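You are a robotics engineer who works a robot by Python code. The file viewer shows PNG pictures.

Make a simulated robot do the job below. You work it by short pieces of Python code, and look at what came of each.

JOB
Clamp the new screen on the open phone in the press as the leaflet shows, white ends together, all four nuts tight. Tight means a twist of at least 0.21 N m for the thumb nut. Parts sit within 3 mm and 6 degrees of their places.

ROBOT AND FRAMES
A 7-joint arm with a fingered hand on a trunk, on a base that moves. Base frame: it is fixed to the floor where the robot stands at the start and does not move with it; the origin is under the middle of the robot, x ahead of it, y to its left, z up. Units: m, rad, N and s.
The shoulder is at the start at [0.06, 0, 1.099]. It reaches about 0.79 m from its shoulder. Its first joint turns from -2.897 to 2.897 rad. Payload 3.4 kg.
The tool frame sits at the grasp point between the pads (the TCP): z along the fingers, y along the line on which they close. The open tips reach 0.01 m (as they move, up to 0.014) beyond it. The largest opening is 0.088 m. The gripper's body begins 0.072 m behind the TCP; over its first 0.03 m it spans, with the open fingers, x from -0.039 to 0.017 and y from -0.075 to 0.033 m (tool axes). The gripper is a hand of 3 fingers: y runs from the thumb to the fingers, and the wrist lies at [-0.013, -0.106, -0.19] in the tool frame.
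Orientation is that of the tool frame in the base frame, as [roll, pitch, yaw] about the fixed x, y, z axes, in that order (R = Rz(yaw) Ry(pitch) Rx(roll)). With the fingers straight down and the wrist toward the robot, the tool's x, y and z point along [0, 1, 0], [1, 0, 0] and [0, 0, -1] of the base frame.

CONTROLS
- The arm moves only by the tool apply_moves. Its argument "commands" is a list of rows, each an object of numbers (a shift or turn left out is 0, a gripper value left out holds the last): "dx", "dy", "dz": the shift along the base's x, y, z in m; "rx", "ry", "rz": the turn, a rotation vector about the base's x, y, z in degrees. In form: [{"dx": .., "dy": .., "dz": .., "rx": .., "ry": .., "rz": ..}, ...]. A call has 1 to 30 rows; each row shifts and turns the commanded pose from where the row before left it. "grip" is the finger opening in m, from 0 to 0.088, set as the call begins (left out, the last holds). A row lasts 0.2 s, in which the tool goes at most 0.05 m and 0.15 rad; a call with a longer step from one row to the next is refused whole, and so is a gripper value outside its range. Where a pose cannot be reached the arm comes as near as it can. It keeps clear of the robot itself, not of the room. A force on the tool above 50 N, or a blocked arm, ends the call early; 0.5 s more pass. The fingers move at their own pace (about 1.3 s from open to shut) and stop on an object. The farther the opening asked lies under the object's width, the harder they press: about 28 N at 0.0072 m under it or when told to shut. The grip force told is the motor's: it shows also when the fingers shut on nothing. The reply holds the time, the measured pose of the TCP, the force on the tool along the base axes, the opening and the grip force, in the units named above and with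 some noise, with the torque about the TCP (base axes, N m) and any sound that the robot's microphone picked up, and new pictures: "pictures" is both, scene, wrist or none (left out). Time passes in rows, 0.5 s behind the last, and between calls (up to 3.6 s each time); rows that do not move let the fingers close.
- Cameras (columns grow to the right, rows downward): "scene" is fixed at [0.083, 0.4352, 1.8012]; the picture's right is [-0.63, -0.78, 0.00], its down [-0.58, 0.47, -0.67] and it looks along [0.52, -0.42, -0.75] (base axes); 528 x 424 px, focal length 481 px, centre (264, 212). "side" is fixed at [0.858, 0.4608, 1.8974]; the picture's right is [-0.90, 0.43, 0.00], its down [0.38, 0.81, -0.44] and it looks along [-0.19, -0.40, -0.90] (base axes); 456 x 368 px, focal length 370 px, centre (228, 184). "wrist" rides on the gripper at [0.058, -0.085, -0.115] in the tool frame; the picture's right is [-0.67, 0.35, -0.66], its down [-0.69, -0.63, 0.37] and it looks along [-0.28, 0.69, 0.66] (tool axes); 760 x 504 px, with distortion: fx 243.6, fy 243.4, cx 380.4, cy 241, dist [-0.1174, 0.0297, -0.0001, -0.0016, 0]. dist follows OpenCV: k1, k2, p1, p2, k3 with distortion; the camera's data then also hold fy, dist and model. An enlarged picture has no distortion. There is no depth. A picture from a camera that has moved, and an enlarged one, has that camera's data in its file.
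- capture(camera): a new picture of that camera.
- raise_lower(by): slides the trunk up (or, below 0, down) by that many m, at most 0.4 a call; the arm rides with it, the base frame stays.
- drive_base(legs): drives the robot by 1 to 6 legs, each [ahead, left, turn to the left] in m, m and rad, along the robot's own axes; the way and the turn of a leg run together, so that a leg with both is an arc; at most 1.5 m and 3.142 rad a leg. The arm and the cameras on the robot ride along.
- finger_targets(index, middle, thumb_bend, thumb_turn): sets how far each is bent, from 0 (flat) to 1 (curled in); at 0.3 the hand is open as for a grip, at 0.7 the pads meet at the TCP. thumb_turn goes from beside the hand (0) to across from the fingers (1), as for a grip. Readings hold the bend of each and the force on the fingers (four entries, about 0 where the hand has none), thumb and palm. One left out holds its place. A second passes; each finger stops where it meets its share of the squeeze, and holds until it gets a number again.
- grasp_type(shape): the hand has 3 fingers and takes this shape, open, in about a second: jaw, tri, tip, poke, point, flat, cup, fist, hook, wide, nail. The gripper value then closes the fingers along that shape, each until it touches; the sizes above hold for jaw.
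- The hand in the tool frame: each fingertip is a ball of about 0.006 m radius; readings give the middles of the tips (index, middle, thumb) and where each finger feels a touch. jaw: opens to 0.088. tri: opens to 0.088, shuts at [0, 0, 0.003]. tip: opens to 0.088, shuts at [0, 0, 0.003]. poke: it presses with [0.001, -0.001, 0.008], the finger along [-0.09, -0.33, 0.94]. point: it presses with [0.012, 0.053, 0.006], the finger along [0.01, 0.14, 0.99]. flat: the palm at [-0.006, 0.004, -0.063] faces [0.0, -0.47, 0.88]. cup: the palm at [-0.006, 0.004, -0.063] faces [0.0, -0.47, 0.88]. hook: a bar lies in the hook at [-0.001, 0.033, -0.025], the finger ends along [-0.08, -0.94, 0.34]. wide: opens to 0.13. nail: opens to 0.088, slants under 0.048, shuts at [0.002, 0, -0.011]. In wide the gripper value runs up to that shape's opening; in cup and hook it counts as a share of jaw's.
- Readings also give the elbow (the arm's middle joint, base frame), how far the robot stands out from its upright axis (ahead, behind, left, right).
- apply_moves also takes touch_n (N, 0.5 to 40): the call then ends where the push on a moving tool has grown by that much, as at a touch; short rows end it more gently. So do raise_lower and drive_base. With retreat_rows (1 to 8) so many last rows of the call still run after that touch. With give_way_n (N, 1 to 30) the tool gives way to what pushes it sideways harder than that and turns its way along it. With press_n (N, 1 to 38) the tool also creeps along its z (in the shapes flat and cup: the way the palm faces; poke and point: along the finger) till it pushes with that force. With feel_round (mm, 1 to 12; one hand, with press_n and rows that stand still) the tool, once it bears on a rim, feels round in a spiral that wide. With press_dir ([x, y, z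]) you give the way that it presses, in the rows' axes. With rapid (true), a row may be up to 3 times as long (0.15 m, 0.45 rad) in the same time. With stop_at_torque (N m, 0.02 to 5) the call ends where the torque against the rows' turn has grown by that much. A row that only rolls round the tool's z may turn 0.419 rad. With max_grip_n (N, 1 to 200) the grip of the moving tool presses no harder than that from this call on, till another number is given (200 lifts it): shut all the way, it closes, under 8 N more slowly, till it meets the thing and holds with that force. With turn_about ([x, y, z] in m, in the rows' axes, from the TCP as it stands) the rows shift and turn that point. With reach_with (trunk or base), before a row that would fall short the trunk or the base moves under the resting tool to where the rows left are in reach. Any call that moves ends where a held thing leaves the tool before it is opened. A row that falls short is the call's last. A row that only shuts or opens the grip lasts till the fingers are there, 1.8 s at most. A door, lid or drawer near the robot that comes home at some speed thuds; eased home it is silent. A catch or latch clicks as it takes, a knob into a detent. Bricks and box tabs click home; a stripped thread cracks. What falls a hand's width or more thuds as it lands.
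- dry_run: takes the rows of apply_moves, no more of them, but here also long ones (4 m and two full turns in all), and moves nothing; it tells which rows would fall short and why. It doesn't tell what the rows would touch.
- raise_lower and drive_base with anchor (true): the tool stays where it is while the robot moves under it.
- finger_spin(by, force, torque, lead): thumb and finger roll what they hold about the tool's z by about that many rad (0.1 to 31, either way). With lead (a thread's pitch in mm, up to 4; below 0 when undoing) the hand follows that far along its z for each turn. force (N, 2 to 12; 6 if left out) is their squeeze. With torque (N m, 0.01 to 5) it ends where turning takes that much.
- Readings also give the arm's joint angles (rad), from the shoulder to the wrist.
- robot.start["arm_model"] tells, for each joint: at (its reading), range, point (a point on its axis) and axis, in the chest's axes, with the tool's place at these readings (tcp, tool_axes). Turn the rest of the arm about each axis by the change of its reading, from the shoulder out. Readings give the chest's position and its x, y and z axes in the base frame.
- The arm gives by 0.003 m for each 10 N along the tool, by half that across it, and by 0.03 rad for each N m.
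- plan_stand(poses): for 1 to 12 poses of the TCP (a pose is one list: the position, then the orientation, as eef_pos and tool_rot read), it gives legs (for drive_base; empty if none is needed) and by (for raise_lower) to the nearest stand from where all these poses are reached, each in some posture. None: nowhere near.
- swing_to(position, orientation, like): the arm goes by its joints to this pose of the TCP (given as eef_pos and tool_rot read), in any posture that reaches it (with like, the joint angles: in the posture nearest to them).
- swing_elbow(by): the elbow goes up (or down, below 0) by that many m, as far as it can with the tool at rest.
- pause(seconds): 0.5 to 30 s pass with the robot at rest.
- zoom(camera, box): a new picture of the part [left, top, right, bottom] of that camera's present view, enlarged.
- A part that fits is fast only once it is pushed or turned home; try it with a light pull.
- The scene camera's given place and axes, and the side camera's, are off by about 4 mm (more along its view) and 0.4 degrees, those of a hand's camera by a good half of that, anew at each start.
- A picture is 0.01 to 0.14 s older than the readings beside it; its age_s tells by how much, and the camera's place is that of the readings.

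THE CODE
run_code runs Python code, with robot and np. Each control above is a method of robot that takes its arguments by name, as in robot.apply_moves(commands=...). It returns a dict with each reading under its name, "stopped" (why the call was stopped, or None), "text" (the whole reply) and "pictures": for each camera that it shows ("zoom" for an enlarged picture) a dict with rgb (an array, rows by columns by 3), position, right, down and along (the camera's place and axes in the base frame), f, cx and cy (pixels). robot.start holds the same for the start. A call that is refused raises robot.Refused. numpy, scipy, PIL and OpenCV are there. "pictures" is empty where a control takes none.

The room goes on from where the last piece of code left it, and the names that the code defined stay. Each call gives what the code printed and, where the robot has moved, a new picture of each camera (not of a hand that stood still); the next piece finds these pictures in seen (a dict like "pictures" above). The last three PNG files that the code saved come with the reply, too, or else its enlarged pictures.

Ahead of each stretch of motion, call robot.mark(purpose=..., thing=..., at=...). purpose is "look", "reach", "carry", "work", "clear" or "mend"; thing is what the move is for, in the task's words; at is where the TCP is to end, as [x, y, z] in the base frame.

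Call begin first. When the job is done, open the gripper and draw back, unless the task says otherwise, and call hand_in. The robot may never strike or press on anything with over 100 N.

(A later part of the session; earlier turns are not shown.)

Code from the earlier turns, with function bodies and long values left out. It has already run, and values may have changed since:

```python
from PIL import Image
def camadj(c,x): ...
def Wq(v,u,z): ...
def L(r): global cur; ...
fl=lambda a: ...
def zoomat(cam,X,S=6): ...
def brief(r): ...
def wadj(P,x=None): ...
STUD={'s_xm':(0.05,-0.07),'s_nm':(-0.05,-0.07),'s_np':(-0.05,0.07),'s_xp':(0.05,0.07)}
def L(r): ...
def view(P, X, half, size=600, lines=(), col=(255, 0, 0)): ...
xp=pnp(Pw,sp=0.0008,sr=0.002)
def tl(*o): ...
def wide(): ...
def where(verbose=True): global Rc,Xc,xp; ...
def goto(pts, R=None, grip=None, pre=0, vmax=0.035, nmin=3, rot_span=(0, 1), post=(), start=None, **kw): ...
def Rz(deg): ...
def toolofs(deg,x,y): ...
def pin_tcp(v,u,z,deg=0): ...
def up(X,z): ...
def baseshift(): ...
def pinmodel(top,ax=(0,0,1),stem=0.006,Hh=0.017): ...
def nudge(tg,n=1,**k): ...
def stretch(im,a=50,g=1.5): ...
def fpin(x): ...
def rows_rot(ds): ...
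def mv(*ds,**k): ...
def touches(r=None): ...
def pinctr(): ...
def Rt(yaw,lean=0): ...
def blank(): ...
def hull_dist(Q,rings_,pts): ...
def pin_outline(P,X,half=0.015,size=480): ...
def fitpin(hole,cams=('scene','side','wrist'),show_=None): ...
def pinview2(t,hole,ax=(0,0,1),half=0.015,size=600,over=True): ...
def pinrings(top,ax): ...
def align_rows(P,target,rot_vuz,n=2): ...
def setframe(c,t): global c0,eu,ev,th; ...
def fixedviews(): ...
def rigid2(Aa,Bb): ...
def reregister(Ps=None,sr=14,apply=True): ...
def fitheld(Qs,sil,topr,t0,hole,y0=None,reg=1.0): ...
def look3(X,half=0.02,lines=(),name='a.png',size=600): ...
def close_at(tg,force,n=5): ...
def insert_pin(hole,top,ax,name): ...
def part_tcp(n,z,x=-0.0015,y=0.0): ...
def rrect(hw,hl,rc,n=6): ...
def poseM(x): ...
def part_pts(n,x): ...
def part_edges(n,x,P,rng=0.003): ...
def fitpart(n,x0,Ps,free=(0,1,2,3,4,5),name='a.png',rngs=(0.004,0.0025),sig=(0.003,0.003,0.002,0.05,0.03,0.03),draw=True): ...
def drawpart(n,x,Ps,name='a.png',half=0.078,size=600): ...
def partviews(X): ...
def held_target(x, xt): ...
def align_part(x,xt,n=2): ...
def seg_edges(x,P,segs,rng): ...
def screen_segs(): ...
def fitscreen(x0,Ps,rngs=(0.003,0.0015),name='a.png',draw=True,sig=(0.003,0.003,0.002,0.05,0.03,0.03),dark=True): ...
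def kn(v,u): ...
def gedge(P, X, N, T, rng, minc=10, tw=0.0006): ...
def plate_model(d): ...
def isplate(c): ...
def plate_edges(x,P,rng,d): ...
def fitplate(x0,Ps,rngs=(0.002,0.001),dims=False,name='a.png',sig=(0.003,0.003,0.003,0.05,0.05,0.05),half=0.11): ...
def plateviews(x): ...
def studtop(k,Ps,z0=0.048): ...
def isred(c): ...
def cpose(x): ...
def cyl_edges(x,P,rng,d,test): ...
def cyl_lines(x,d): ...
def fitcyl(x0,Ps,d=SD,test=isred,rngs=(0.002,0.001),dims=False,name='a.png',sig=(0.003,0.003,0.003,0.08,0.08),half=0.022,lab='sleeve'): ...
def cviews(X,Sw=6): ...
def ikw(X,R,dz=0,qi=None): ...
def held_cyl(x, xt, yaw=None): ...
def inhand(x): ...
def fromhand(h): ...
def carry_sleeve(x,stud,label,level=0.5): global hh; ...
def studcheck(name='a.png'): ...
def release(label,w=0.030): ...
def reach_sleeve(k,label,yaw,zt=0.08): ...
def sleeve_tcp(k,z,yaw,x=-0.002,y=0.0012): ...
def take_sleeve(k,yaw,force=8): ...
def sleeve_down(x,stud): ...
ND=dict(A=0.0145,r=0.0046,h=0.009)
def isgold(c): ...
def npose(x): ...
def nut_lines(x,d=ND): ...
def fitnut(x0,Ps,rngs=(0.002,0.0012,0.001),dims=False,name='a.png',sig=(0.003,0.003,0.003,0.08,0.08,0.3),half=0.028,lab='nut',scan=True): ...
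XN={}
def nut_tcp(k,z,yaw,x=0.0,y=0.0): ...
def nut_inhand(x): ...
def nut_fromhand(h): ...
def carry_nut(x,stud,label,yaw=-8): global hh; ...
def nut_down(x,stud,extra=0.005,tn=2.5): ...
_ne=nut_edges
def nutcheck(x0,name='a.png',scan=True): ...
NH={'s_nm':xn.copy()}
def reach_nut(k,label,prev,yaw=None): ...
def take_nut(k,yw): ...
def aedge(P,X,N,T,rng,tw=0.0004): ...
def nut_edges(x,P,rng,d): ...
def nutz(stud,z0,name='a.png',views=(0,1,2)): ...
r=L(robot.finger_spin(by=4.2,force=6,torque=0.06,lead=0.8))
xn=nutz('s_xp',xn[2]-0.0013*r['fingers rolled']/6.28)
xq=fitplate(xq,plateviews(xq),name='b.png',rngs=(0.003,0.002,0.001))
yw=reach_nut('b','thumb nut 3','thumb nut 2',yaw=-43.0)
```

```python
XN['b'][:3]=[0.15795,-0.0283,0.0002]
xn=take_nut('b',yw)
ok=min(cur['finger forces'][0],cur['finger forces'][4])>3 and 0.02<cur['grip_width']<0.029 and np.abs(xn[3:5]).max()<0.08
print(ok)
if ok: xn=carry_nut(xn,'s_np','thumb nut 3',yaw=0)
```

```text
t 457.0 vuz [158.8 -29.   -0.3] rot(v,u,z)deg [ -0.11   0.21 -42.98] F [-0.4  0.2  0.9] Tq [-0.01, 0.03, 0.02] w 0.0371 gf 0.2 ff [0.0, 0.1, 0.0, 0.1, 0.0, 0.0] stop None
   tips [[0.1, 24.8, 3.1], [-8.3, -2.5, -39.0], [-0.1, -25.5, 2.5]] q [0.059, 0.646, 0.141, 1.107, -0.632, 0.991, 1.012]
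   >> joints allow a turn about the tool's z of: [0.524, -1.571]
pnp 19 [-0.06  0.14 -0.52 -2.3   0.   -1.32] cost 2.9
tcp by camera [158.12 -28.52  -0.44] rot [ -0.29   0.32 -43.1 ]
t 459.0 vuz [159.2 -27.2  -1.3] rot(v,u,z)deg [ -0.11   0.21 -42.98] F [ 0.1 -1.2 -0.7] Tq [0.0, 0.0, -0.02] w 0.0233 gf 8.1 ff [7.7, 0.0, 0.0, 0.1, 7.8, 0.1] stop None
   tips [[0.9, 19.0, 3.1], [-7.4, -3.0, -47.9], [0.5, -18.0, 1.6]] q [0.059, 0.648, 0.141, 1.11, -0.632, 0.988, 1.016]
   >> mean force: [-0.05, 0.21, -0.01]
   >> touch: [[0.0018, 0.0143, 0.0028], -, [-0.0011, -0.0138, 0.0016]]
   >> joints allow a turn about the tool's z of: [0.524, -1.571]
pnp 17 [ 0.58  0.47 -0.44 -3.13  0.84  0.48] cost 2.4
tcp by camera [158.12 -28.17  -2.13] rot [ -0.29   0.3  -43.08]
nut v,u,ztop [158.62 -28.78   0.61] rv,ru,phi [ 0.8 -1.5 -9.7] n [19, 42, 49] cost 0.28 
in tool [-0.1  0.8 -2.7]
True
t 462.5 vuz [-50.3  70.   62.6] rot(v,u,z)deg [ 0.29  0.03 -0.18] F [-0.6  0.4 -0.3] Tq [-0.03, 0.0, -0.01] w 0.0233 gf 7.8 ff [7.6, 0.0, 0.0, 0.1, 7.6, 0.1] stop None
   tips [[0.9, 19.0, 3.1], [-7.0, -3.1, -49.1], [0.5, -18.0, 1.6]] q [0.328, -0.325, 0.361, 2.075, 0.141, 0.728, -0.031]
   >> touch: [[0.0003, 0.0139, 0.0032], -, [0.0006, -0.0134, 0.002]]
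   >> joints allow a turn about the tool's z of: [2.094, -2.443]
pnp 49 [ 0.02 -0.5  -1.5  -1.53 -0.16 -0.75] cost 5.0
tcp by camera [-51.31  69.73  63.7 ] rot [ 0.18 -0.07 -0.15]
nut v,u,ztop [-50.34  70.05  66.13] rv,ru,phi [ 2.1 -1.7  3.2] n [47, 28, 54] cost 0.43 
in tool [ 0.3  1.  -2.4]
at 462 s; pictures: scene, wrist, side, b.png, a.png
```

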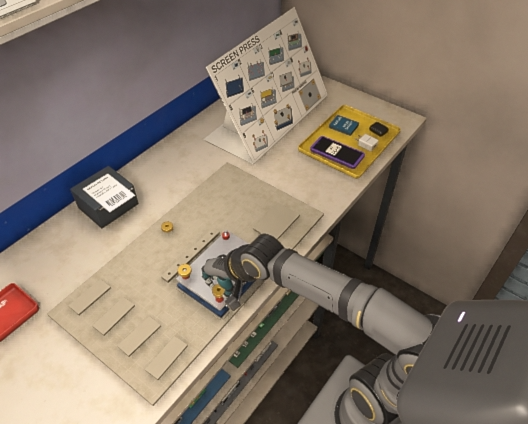

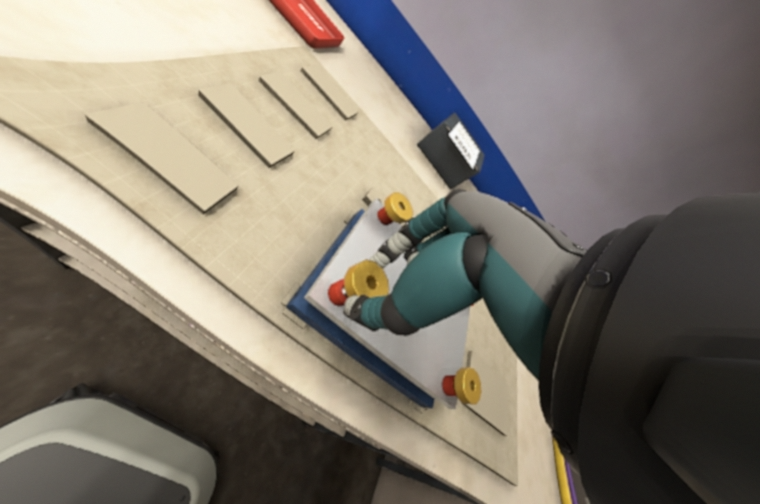

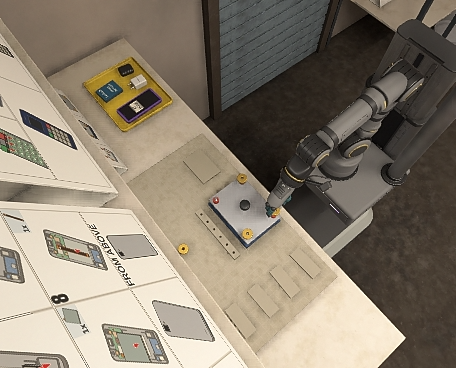

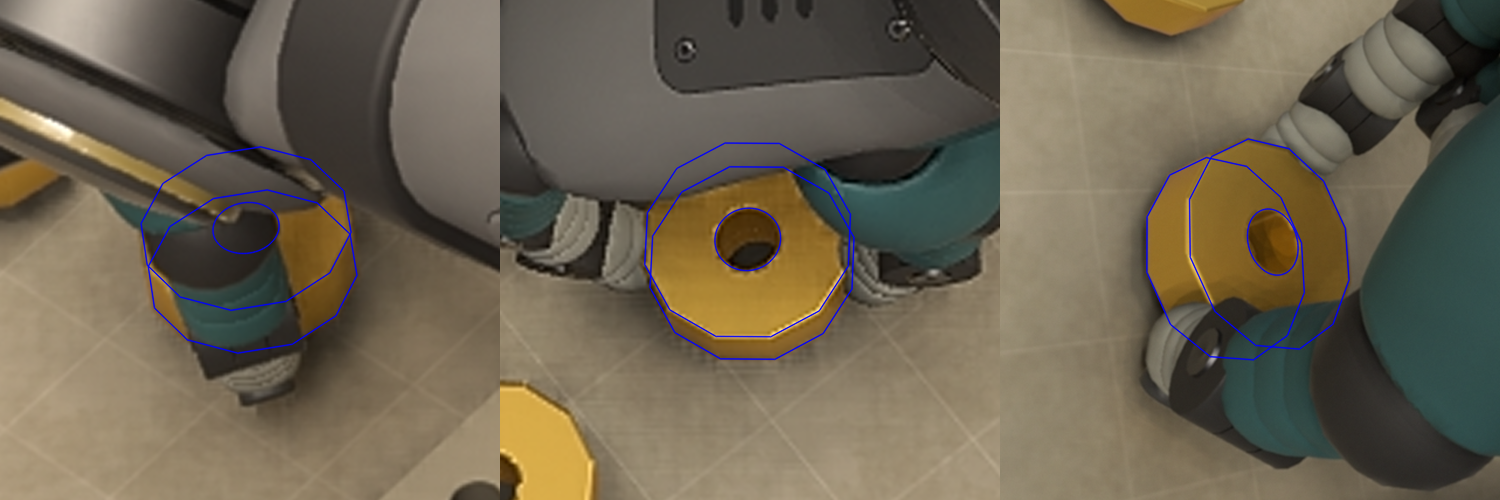

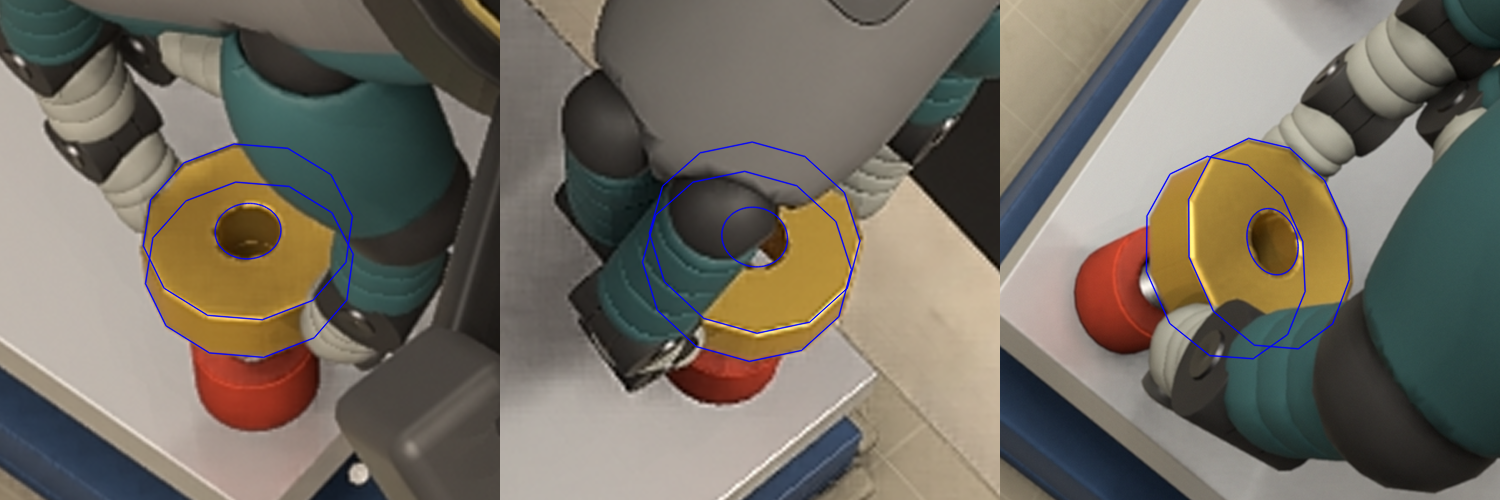

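```python
x_=xn.copy();x_[3:5]*=0.5;x_[:2]-=[0.0001,0.0001]
xn=nut_down(x_,'s_np',extra=0.0058)
```

```text
correction [ 0.27 -0.14] to the tip 4.1
t 465.1 vuz [-51.8  69.6  54.4] rot(v,u,z)deg [ 0.29  0.03 -0.18] F [ 0.2 -0.  -1.8] Tq [0.01, -0.03, 0.02] w 0.0232 gf 7.9 ff [7.3, 0.0, 0.0, 0.0, 6.8, 0.2] stop stopped in row 10: the force on the tool changed by as much as was asked; the commanded pose now lies on the row's line, as far along as the tool got
   tips [[0.7, 17.9, 2.9], [-7.1, -1.7, -50.1], [1.0, -17.4, 2.6]] q [0.326, -0.318, 0.361, 2.094, 0.14, 0.702, -0.031]
   >> touch: [[-0.0004, 0.0142, 0.003], -, [0.0005, -0.0132, 0.0034]]
   >> joints allow a turn about the tool's z of: [2.094, -2.443]
   >> stopped in row 10: the force on the tool changed by as much as was asked; the commanded pose now lies on the row's line, as far along as the tool got
pnp 46 [-1.67  0.53 -1.35 -2.76 -0.36  0.35] cost 5.3
tcp by camera [-50.76  69.57  55.35] rot [ 0.16  0.01 -0.14]
nut v,u,ztop [-49.82  70.24  57.53] rv,ru,phi [ 0.2 -2.5  1.8] n [47, 29, 52] cost 0.35 
in tool [ 0.7  0.9 -2.2]
at 465 s; pictures: scene, wrist, side, a.png
```

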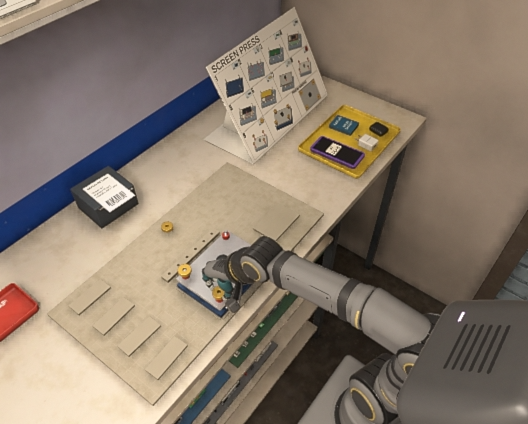

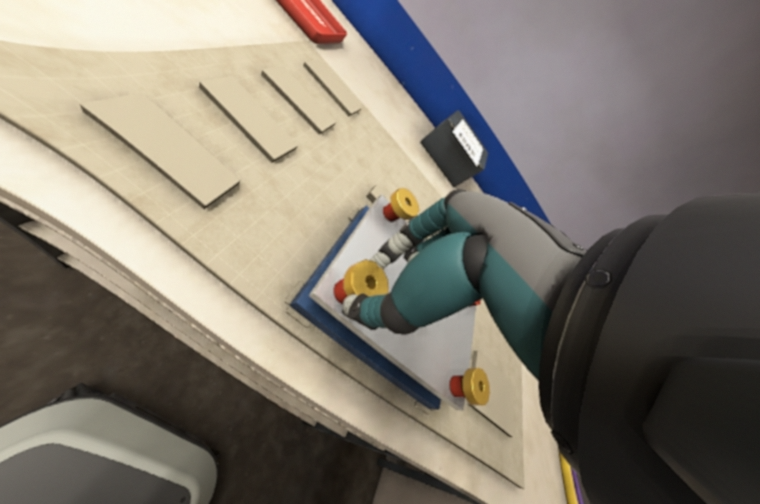

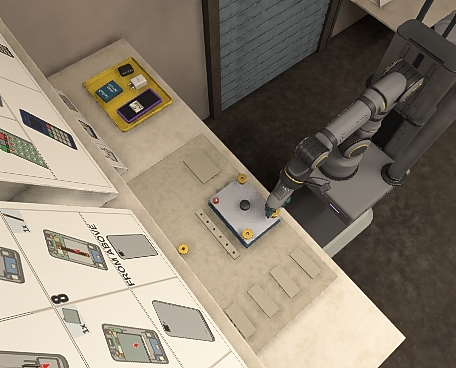

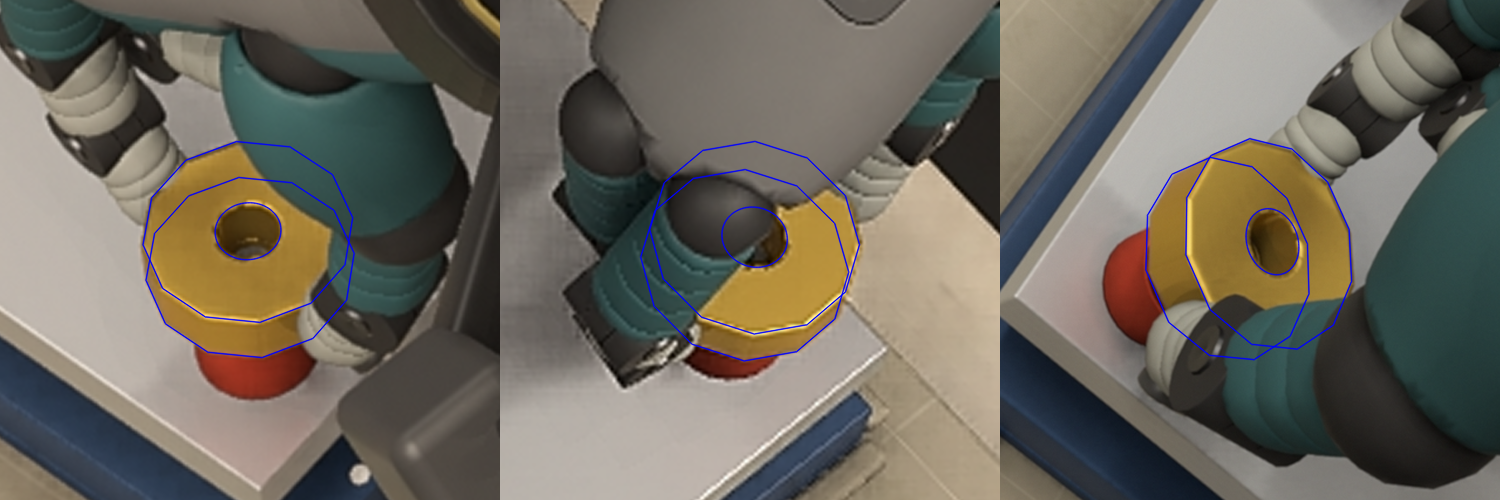

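```python
robot.mark(purpose='work',thing='thumb nut 3',at=fl(Wq(-0.05,0.07,0.051)))
mv((0.0003,0.0001,-0.0006),(0,0,-0.0006),(0,0,0),(0,0,0))
r=L(robot.finger_spin(by=18.8,force=6,torque=0.07,lead=1.0));brief(r)
where()
xn=nutz('s_np',0.0576-0.00135*r['fingers rolled']/6.28)
xq=fitplate(xq,plateviews(xq),name='b.png',rngs=(0.003,0.002,0.001))
```

```text
t 465.9 vuz [-51.3  69.7  56.4] rot(v,u,z)deg [ 0.29 -0.09 -0.18] F [-0.7  0.4  0.8] Tq [-0.01, -0.01, 0.0] w 0.023 gf 7.9 ff [7.8, 0.1, 0.0, 0.1, 7.4, 0.0] stop None
   tips [[0.7, 17.9, 2.9], [-7.1, -1.7, -50.1], [1.0, -17.4, 2.6]] q [0.325, -0.318, 0.363, 2.098, 0.14, 0.698, -0.031]
   >> mean force: [0.81, 0.2, 1.41]
   >> touch: [[0.0002, 0.0141, 0.0029], -, [-0.0006, -0.0145, 0.0029]]
   >> joints allow a turn about the tool's z of: [2.094, -2.443]
t 521.3 vuz [-50.6  69.9  52.2] rot(v,u,z)deg [ 0.29  0.03 -0.18] F [0.9 0.2 0.3] Tq [0.06, -0.03, -0.02] w 0.0286 gf 0.0 ff [0.0, 0.0, 0.1, 0.0, 0.0, 0.1] stop None
   tips [[6.9, 21.0, 3.1], [-6.8, -2.1, -44.0], [-5.8, -21.7, 2.8]] q [0.325, -0.318, 0.363, 2.108, 0.14, 0.689, -0.03]
   >> fingers rolled: 18.762
   >> strokes: 28
pnp 44 [-0.5   0.34 -0.37 -2.04 -1.87  0.88] cost 3.8
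tcp by camera [-51.28  69.94  51.55] rot [ 0.17 -0.02 -0.14]
s_np v,u,ztop [-49.9   70.49  53.7 ] rv,ru,phi [ -0.   -0.  -13.8] n [54, 23, 58] cost 0.34 
in tool [ 0.6  1.4 -2.1]
plate v,u,ztop [-0.38  1.59 26.67] yaw,rv,ru [-0.11 -0.9  -0.1 ] n [57, 123, 65, 23, 29, 31] mad 0.172
at 521 s; pictures: scene, wrist, side, a.png, b.png
```

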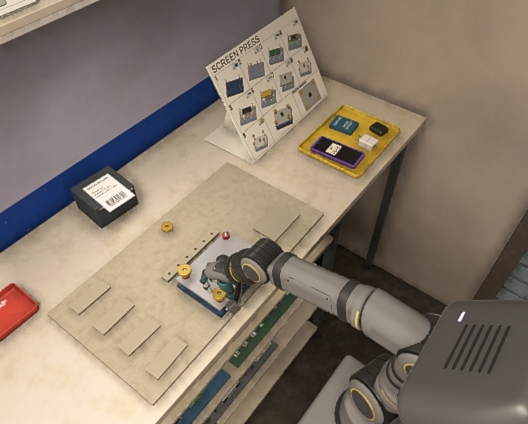

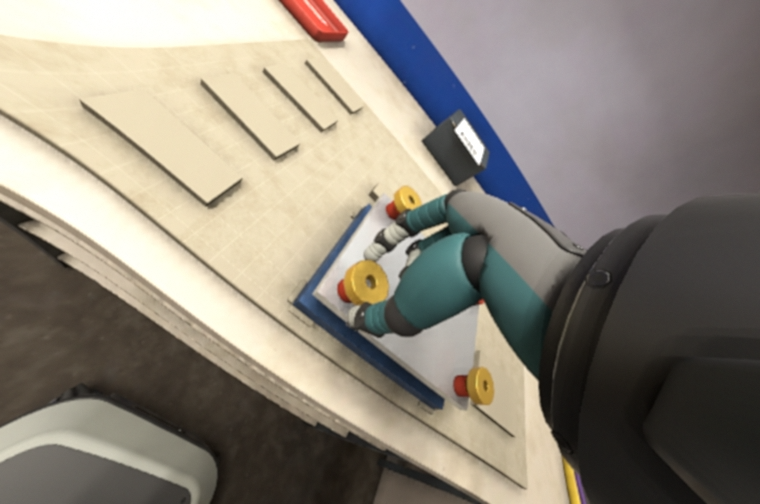

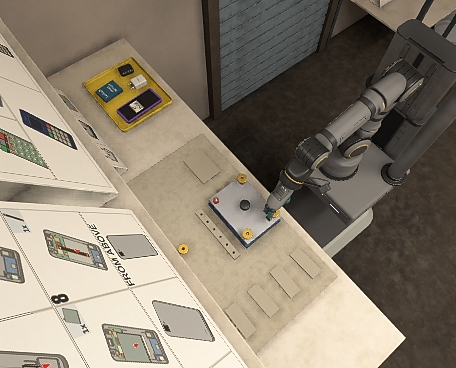

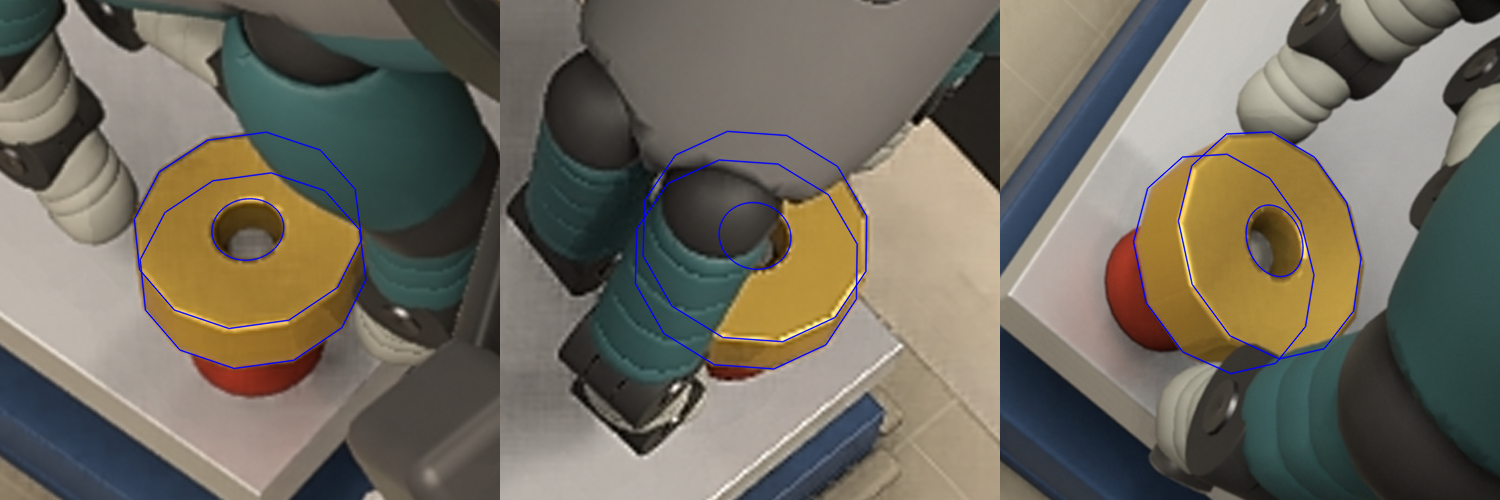

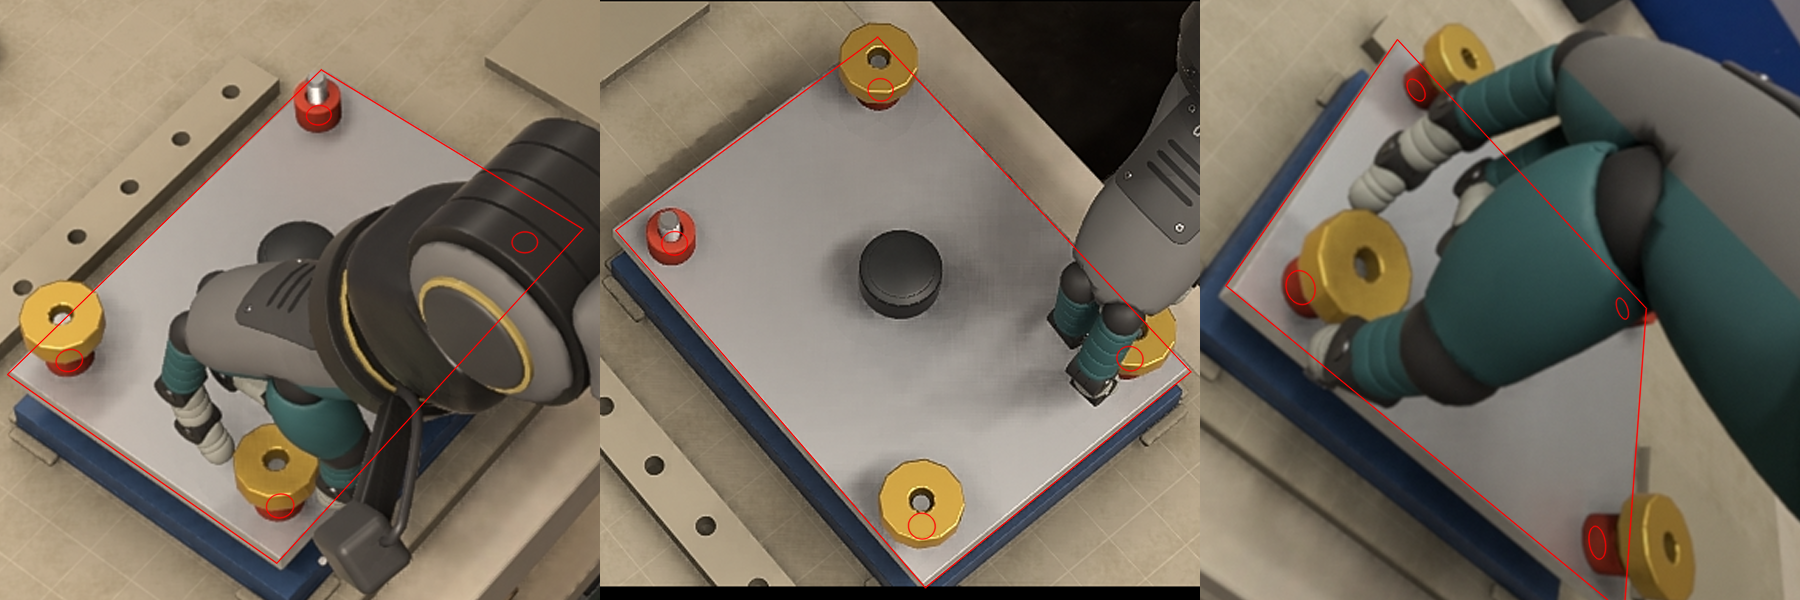

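```python
XQ0=np.array([-0.00037,0.00006,0.0265,0,np.radians(-0.18),np.radians(-0.1)])
xq=fitplate(XQ0,plateviews(XQ0),name='b.png',rngs=(0.001,0.0007))
ims=[stretch(view(camadj(wadj(zoomat('wrist',Wq(*STUD[k],0.042),6)),xp),Wq(*STUD[k],0.042),0.024,700)[0],10,1.3) for k in ('s_nm','s_xp')]
Image.fromarray(np.hstack(ims)).save('a.png')
for k,z in (('s_nm',0.0536),('s_xp',0.0531)): nutz(k,z,name=None)
```

```text
plate v,u,ztop [-0.41  0.09 26.55] yaw,rv,ru [-0.05 -0.24 -0.13] n [87, 129, 60, 23, 30, 30] mad 0.106 
s_nm v,u,ztop [-50.01 -69.66  53.33] rv,ru,phi [  0.    0.  -11.1] n [0, 65, 61] cost 0.26 
in tool [-139.6    1.6   -2.2]
s_xp v,u,ztop [50.07 70.44 52.93] rv,ru,phi [ 0.   0.  -0.6] n [61, 57, 49] cost 0.29 
in tool [  0.8 101.3  -1.3]
at 521 s; pictures: b.png, a.png
```

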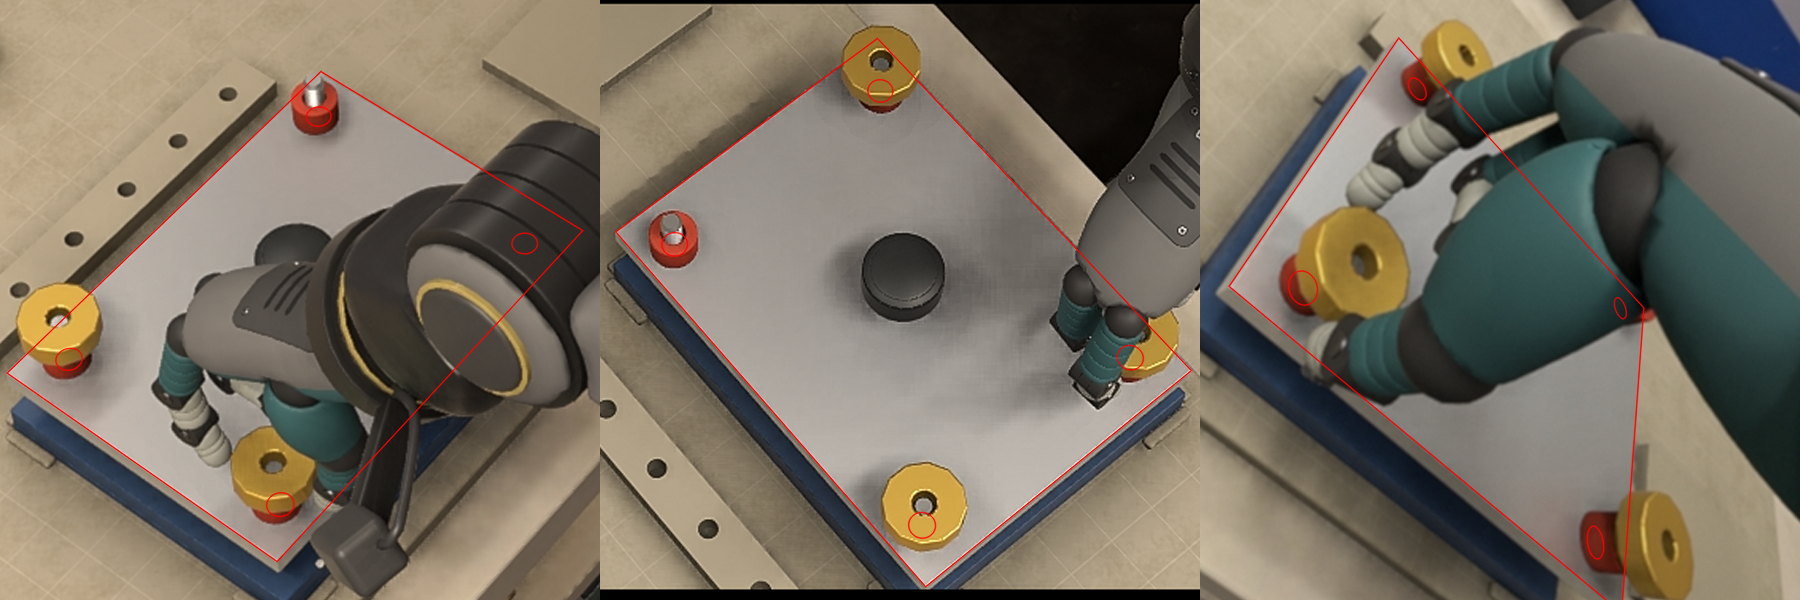

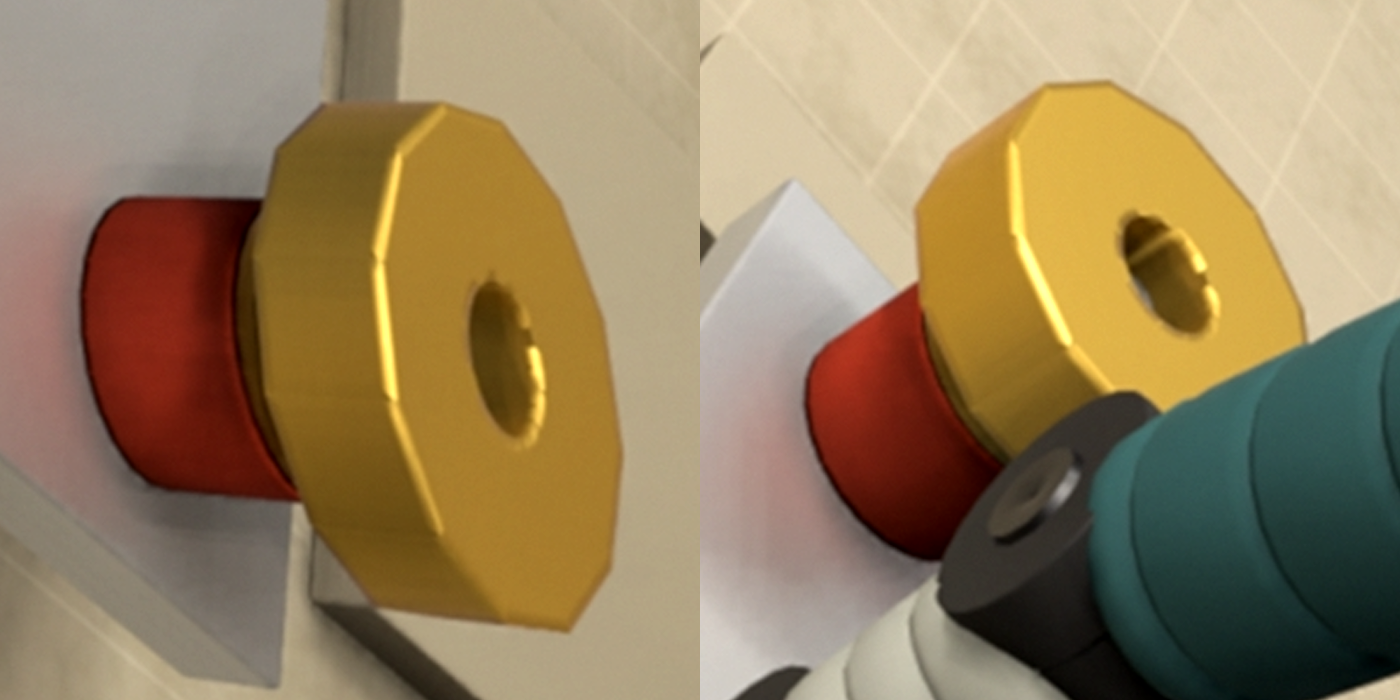

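```python
r=L(robot.finger_spin(by=2.6,force=6,torque=0.06,lead=0.8));brief(r)
where()
xn=nutz('s_np',0.0537-0.0013*r['fingers rolled']/6.28)
xq=fitplate(XQ0,plateviews(XQ0),name='b.png',rngs=(0.001,0.0007))
```

```text
t 532.2 vuz [-50.1  70.1  51.7] rot(v,u,z)deg [ 0.29  0.03 -0.18] F [-0.9 -0.5 -0.1] Tq [-0.01, 0.0, -0.01] w 0.0342 gf 0.1 ff [0.0, 0.1, 0.0, 0.0, 0.0, 0.1] stop the twist at the wrist rose to the torque asked for
   tips [[2.8, 22.4, 4.0], [-6.5, -2.9, -42.0], [-4.1, -21.6, 2.2]] q [0.325, -0.316, 0.365, 2.107, 0.138, 0.688, -0.028]
   >> mean force: [-0.89, -0.71, 0.02]
   >> fingers rolled: 2.391
   >> strokes: 4
   >> stopped: the twist at the wrist rose to the torque asked for
pnp 44 [-0.51  0.32 -0.33 -2.01 -1.81  0.83] cost 3.8
tcp by camera [-50.73  70.09  51.1 ] rot [ 0.17 -0.02 -0.15]
s_np v,u,ztop [-49.71  70.48  53.12] rv,ru,phi [-0.  -0.   4.2] n [51, 29, 51] cost 0.31 
in tool [ 0.4  1.  -2. ]
plate v,u,ztop [-0.4   0.11 26.52] yaw,rv,ru [-0.05 -0.25 -0.11] n [83, 127, 57, 21, 29, 28] mad 0.098
at 532 s; pictures: scene, wrist, side, a.png, b.png
```

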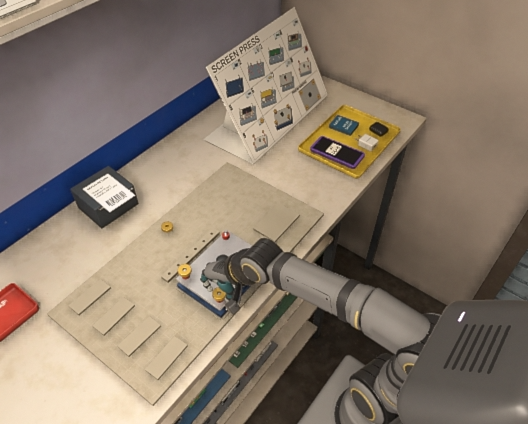

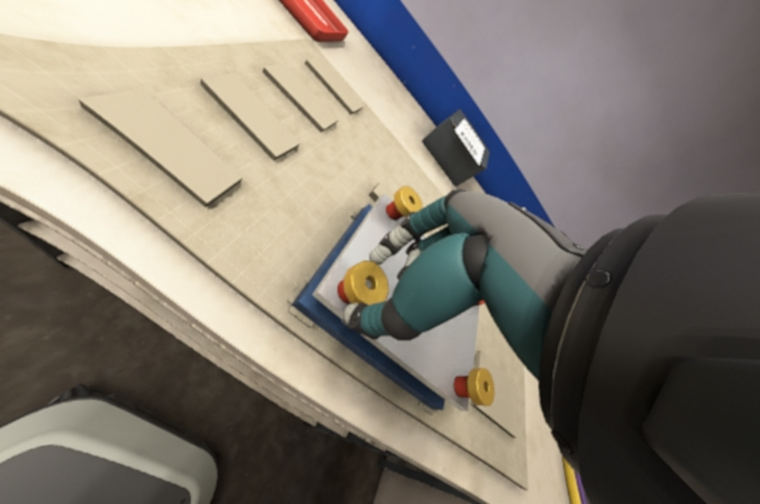

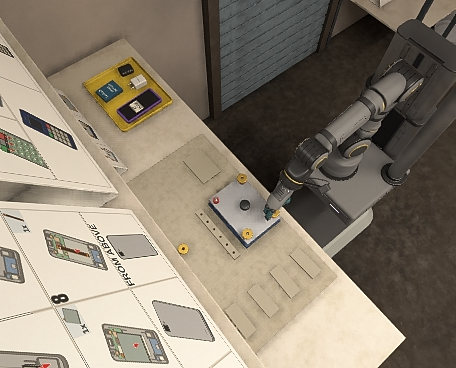

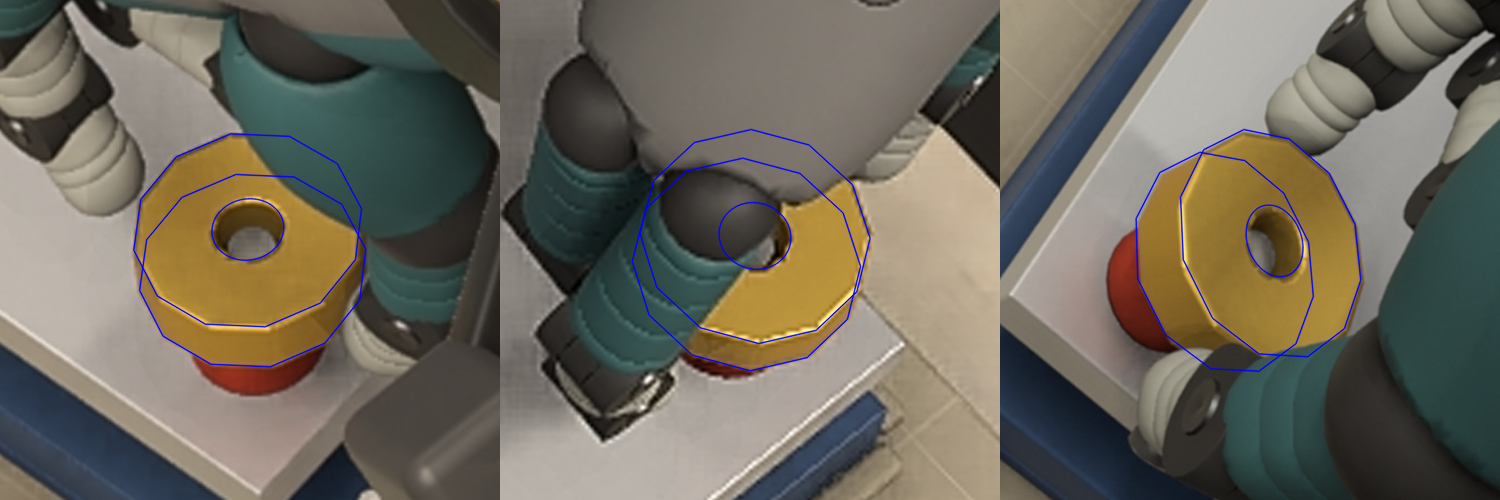

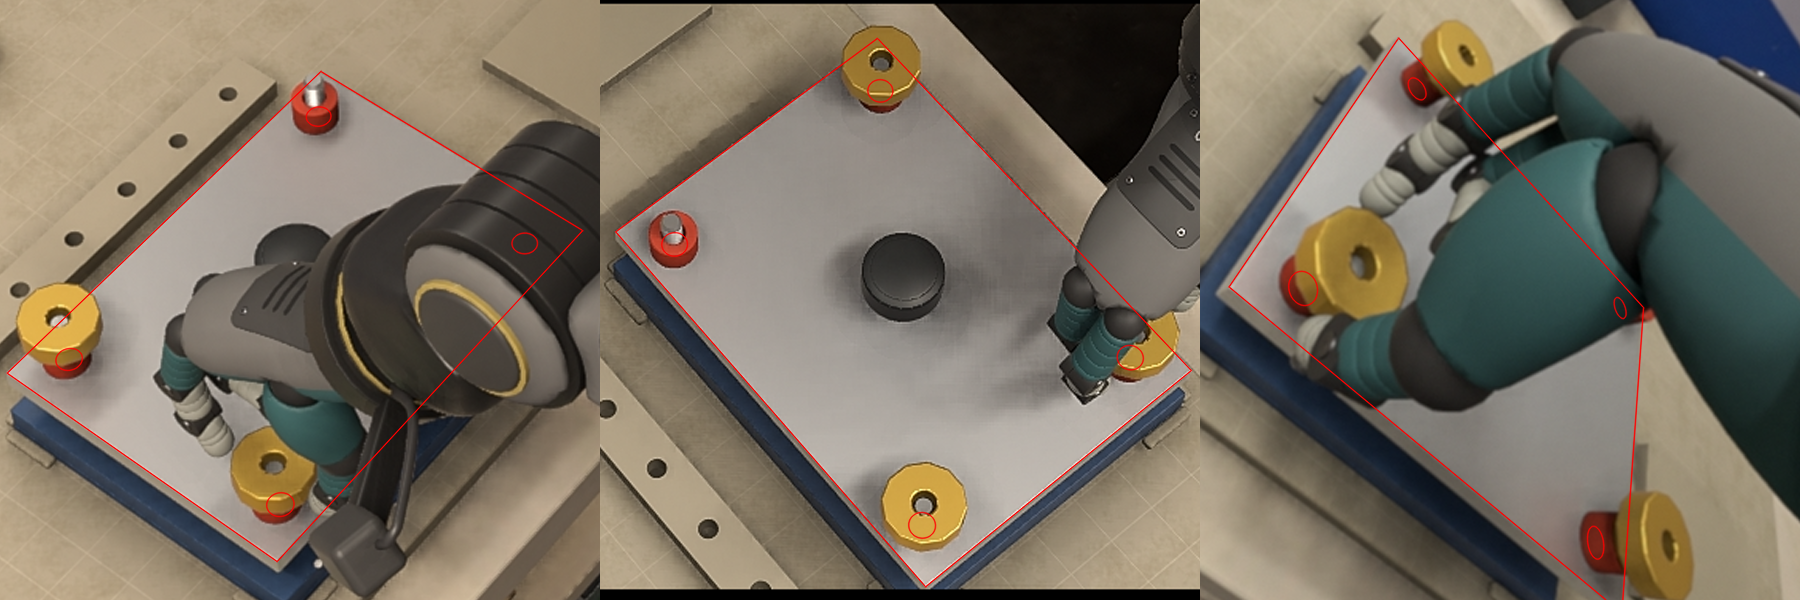

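```python
NH['s_np']=xn.copy()
yw=reach_nut('a','thumb nut 4','thumb nut 3')
```

```text
a v,u,ztop [207.56 -23.71   0.2 ] rv,ru,phi [ -0.  -0. -11.] n [64, 64] cost 0.27 
t 532.7 vuz [-50.1  70.1  51.7] rot(v,u,z)deg [ 0.29  0.03 -0.18] F [-0.3 -0.3 -0.6] Tq [-0.02, 0.01, -0.01] w 0.0385 gf 0.0 ff [0.1, 0.0, 0.1, 0.0, 0.1, 0.0] stop None
   tips [[-0.4, 25.3, 3.1], [-6.9, -2.7, -39.9], [0.2, -25.7, 2.4]] q [0.325, -0.316, 0.365, 2.107, 0.138, 0.688, -0.028]
   >> mean force: [-0.33, 0.39, -0.1]
   >> joints allow a turn about the tool's z of: [2.094, -2.618]
pnp 44 [-0.52  0.27 -0.39 -1.83 -1.9   0.81] cost 4.0
tcp by camera [-50.75  70.06  51.03] rot [ 0.18 -0.02 -0.15]
t 536.2 vuz [208.  -23.1  13.1] rot(v,u,z)deg [ -0.09  -0.31 -10.55] F [-0.6  0.1 -0.5] Tq [0.01, -0.03, 0.01] w 0.0389 gf 0.0 ff [0.1, 0.0, 0.0, 0.1, 0.0, 0.1] stop None
   tips [[-0.4, 25.3, 3.1], [-6.9, -2.7, -39.9], [0.2, -25.7, 2.4]] q [0.19, 0.838, 0.279, 0.768, -0.34, 0.918, 0.216]
   >> joints allow a turn about the tool's z of: [0.524, -0.524]
pnp 48 [ 0.26 -0.21 -0.43 -0.91 -0.59 -0.08] cost 2.2
tcp by camera [208.86 -24.33  13.03] rot [ -0.41  -0.22 -10.58]
a v,u,ztop [207.59 -23.65   0.45] rv,ru,phi [ -0.   -0.  -11.3] n [39, 56, 60] cost 0.3
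at 536 s; pictures: scene, wrist, side, a.png
```

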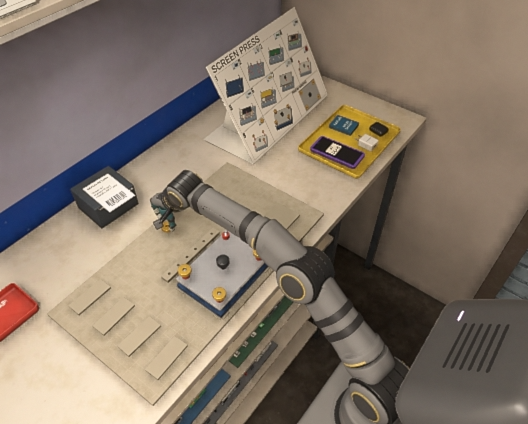

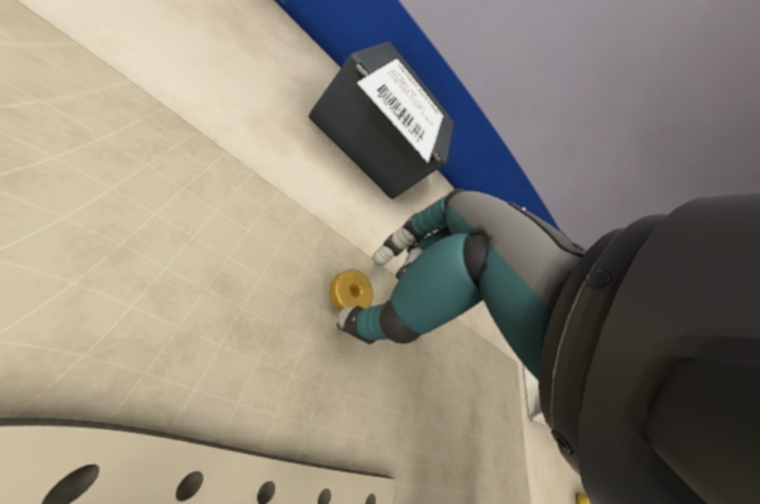

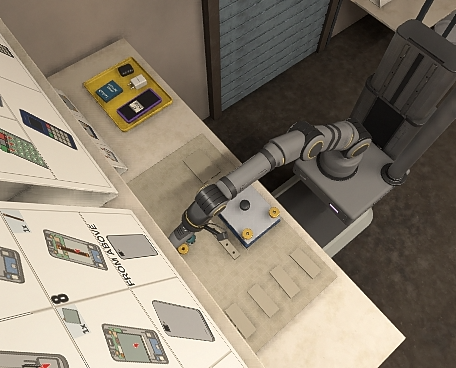

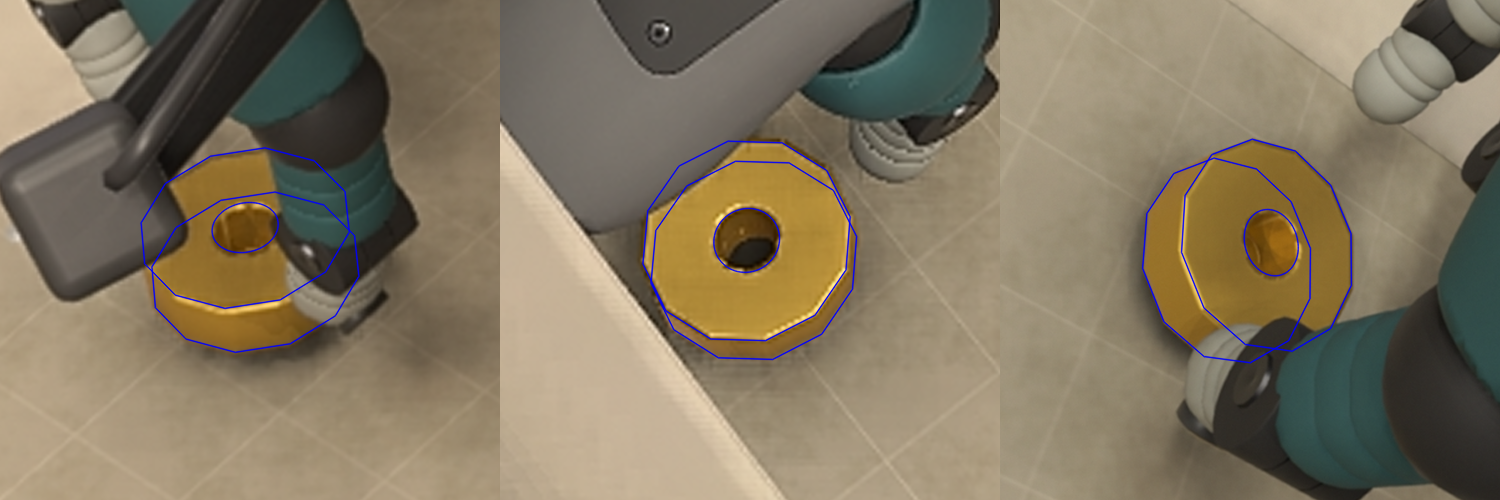

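```python
xn=take_nut('a',yw)
ok=min(cur['finger forces'][0],cur['finger forces'][4])>3 and 0.02<cur['grip_width']<0.029 and np.abs(xn[3:5]).max()<0.08
print(ok)
if ok: xn=carry_nut(xn,'s_xm','thumb nut 4',yaw=3)
```

```text
t 537.4 vuz [208.1 -22.6  -2.8] rot(v,u,z)deg [ -0.09  -0.31 -10.55] F [-0.4 -0.9  0.3] Tq [0.02, -0.04, 0.01] w 0.0389 gf 0.1 ff [0.1, 0.0, 0.1, 0.0, 0.0, 0.1] stop None
   tips [[-0.4, 25.3, 3.1], [-6.9, -2.7, -39.9], [0.2, -25.7, 2.4]] q [0.197, 0.82, 0.272, 0.845, -0.342, 0.859, 0.23]
   >> joints allow a turn about the tool's z of: [0.524, -0.524]
pnp 47 [-0.34  1.8  -0.1  -2.41 -0.32 -0.88] cost 4.3
tcp by camera [207.78 -23.61  -1.8 ] rot [ -0.42  -0.24 -10.56]
t 539.6 vuz [206.  -23.3  -1.6] rot(v,u,z)deg [ -0.09  -0.31 -10.55] F [ 0.7 -0.7  0.9] Tq [0.04, 0.04, 0.03] w 0.0232 gf 8.0 ff [7.1, 0.0, 0.0, 0.0, 7.3, 0.1] stop None
   tips [[-0.5, 17.4, 2.4], [-7.0, -1.8, -48.2], [-0.1, -18.0, 3.5]] q [0.197, 0.82, 0.272, 0.843, -0.342, 0.86, 0.232]
   >> mean force: [0.08, -0.28, -0.08]
   >> touch: [[0.0012, 0.0138, 0.0025], -, [-0.0006, -0.0136, 0.0032]]
   >> joints allow a turn about the tool's z of: [0.524, -0.524]
pnp 50 [-0.66  1.51 -0.36 -2.25 -0.43 -0.88] cost 4.2
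tcp by camera [207.37 -23.57  -1.56] rot [ -0.4   -0.25 -10.57]
nut v,u,ztop [207.45 -23.36   0.57] rv,ru,phi [-0.5 -1.2 -9.3] n [12, 42, 51] cost 0.27 
in tool [ 0.2  0.1 -2.1]
True
t 542.5 vuz [ 48.5 -70.5  64.7] rot(v,u,z)deg [-0.06 -0.04  2.68] F [ 0.6  0.  -0.9] Tq [-0.01, 0.01, 0.02] w 0.0234 gf 8.7 ff [7.1, 0.0, 0.0, 0.0, 7.1, 0.0] stop None
   tips [[-0.5, 17.4, 2.4], [-6.8, -2.2, -49.2], [0.5, -17.8, 2.7]] q [0.719, 0.168, 0.478, 1.6, 0.173, 0.785, -0.421]
   >> touch: [[0.0014, 0.0134, 0.0027], -, [0.0007, -0.0135, 0.0035]]
   >> joints allow a turn about the tool's z of: [2.094, -1.396]
pnp 45 [-0.31 -0.03 -0.19 -3.2  -2.52  2.74] cost 6.5
tcp by camera [ 48.94 -69.85  64.26] rot [-0.3  -0.05  2.75]
nut v,u,ztop [ 49.11 -69.56  66.21] rv,ru,phi [-0.4 -1.1  4.9] n [56, 40, 51] cost 0.3 
in tool [ 0.3  0.2 -2. ]
at 542 s; pictures: scene, wrist, side, b.png, a.png
```

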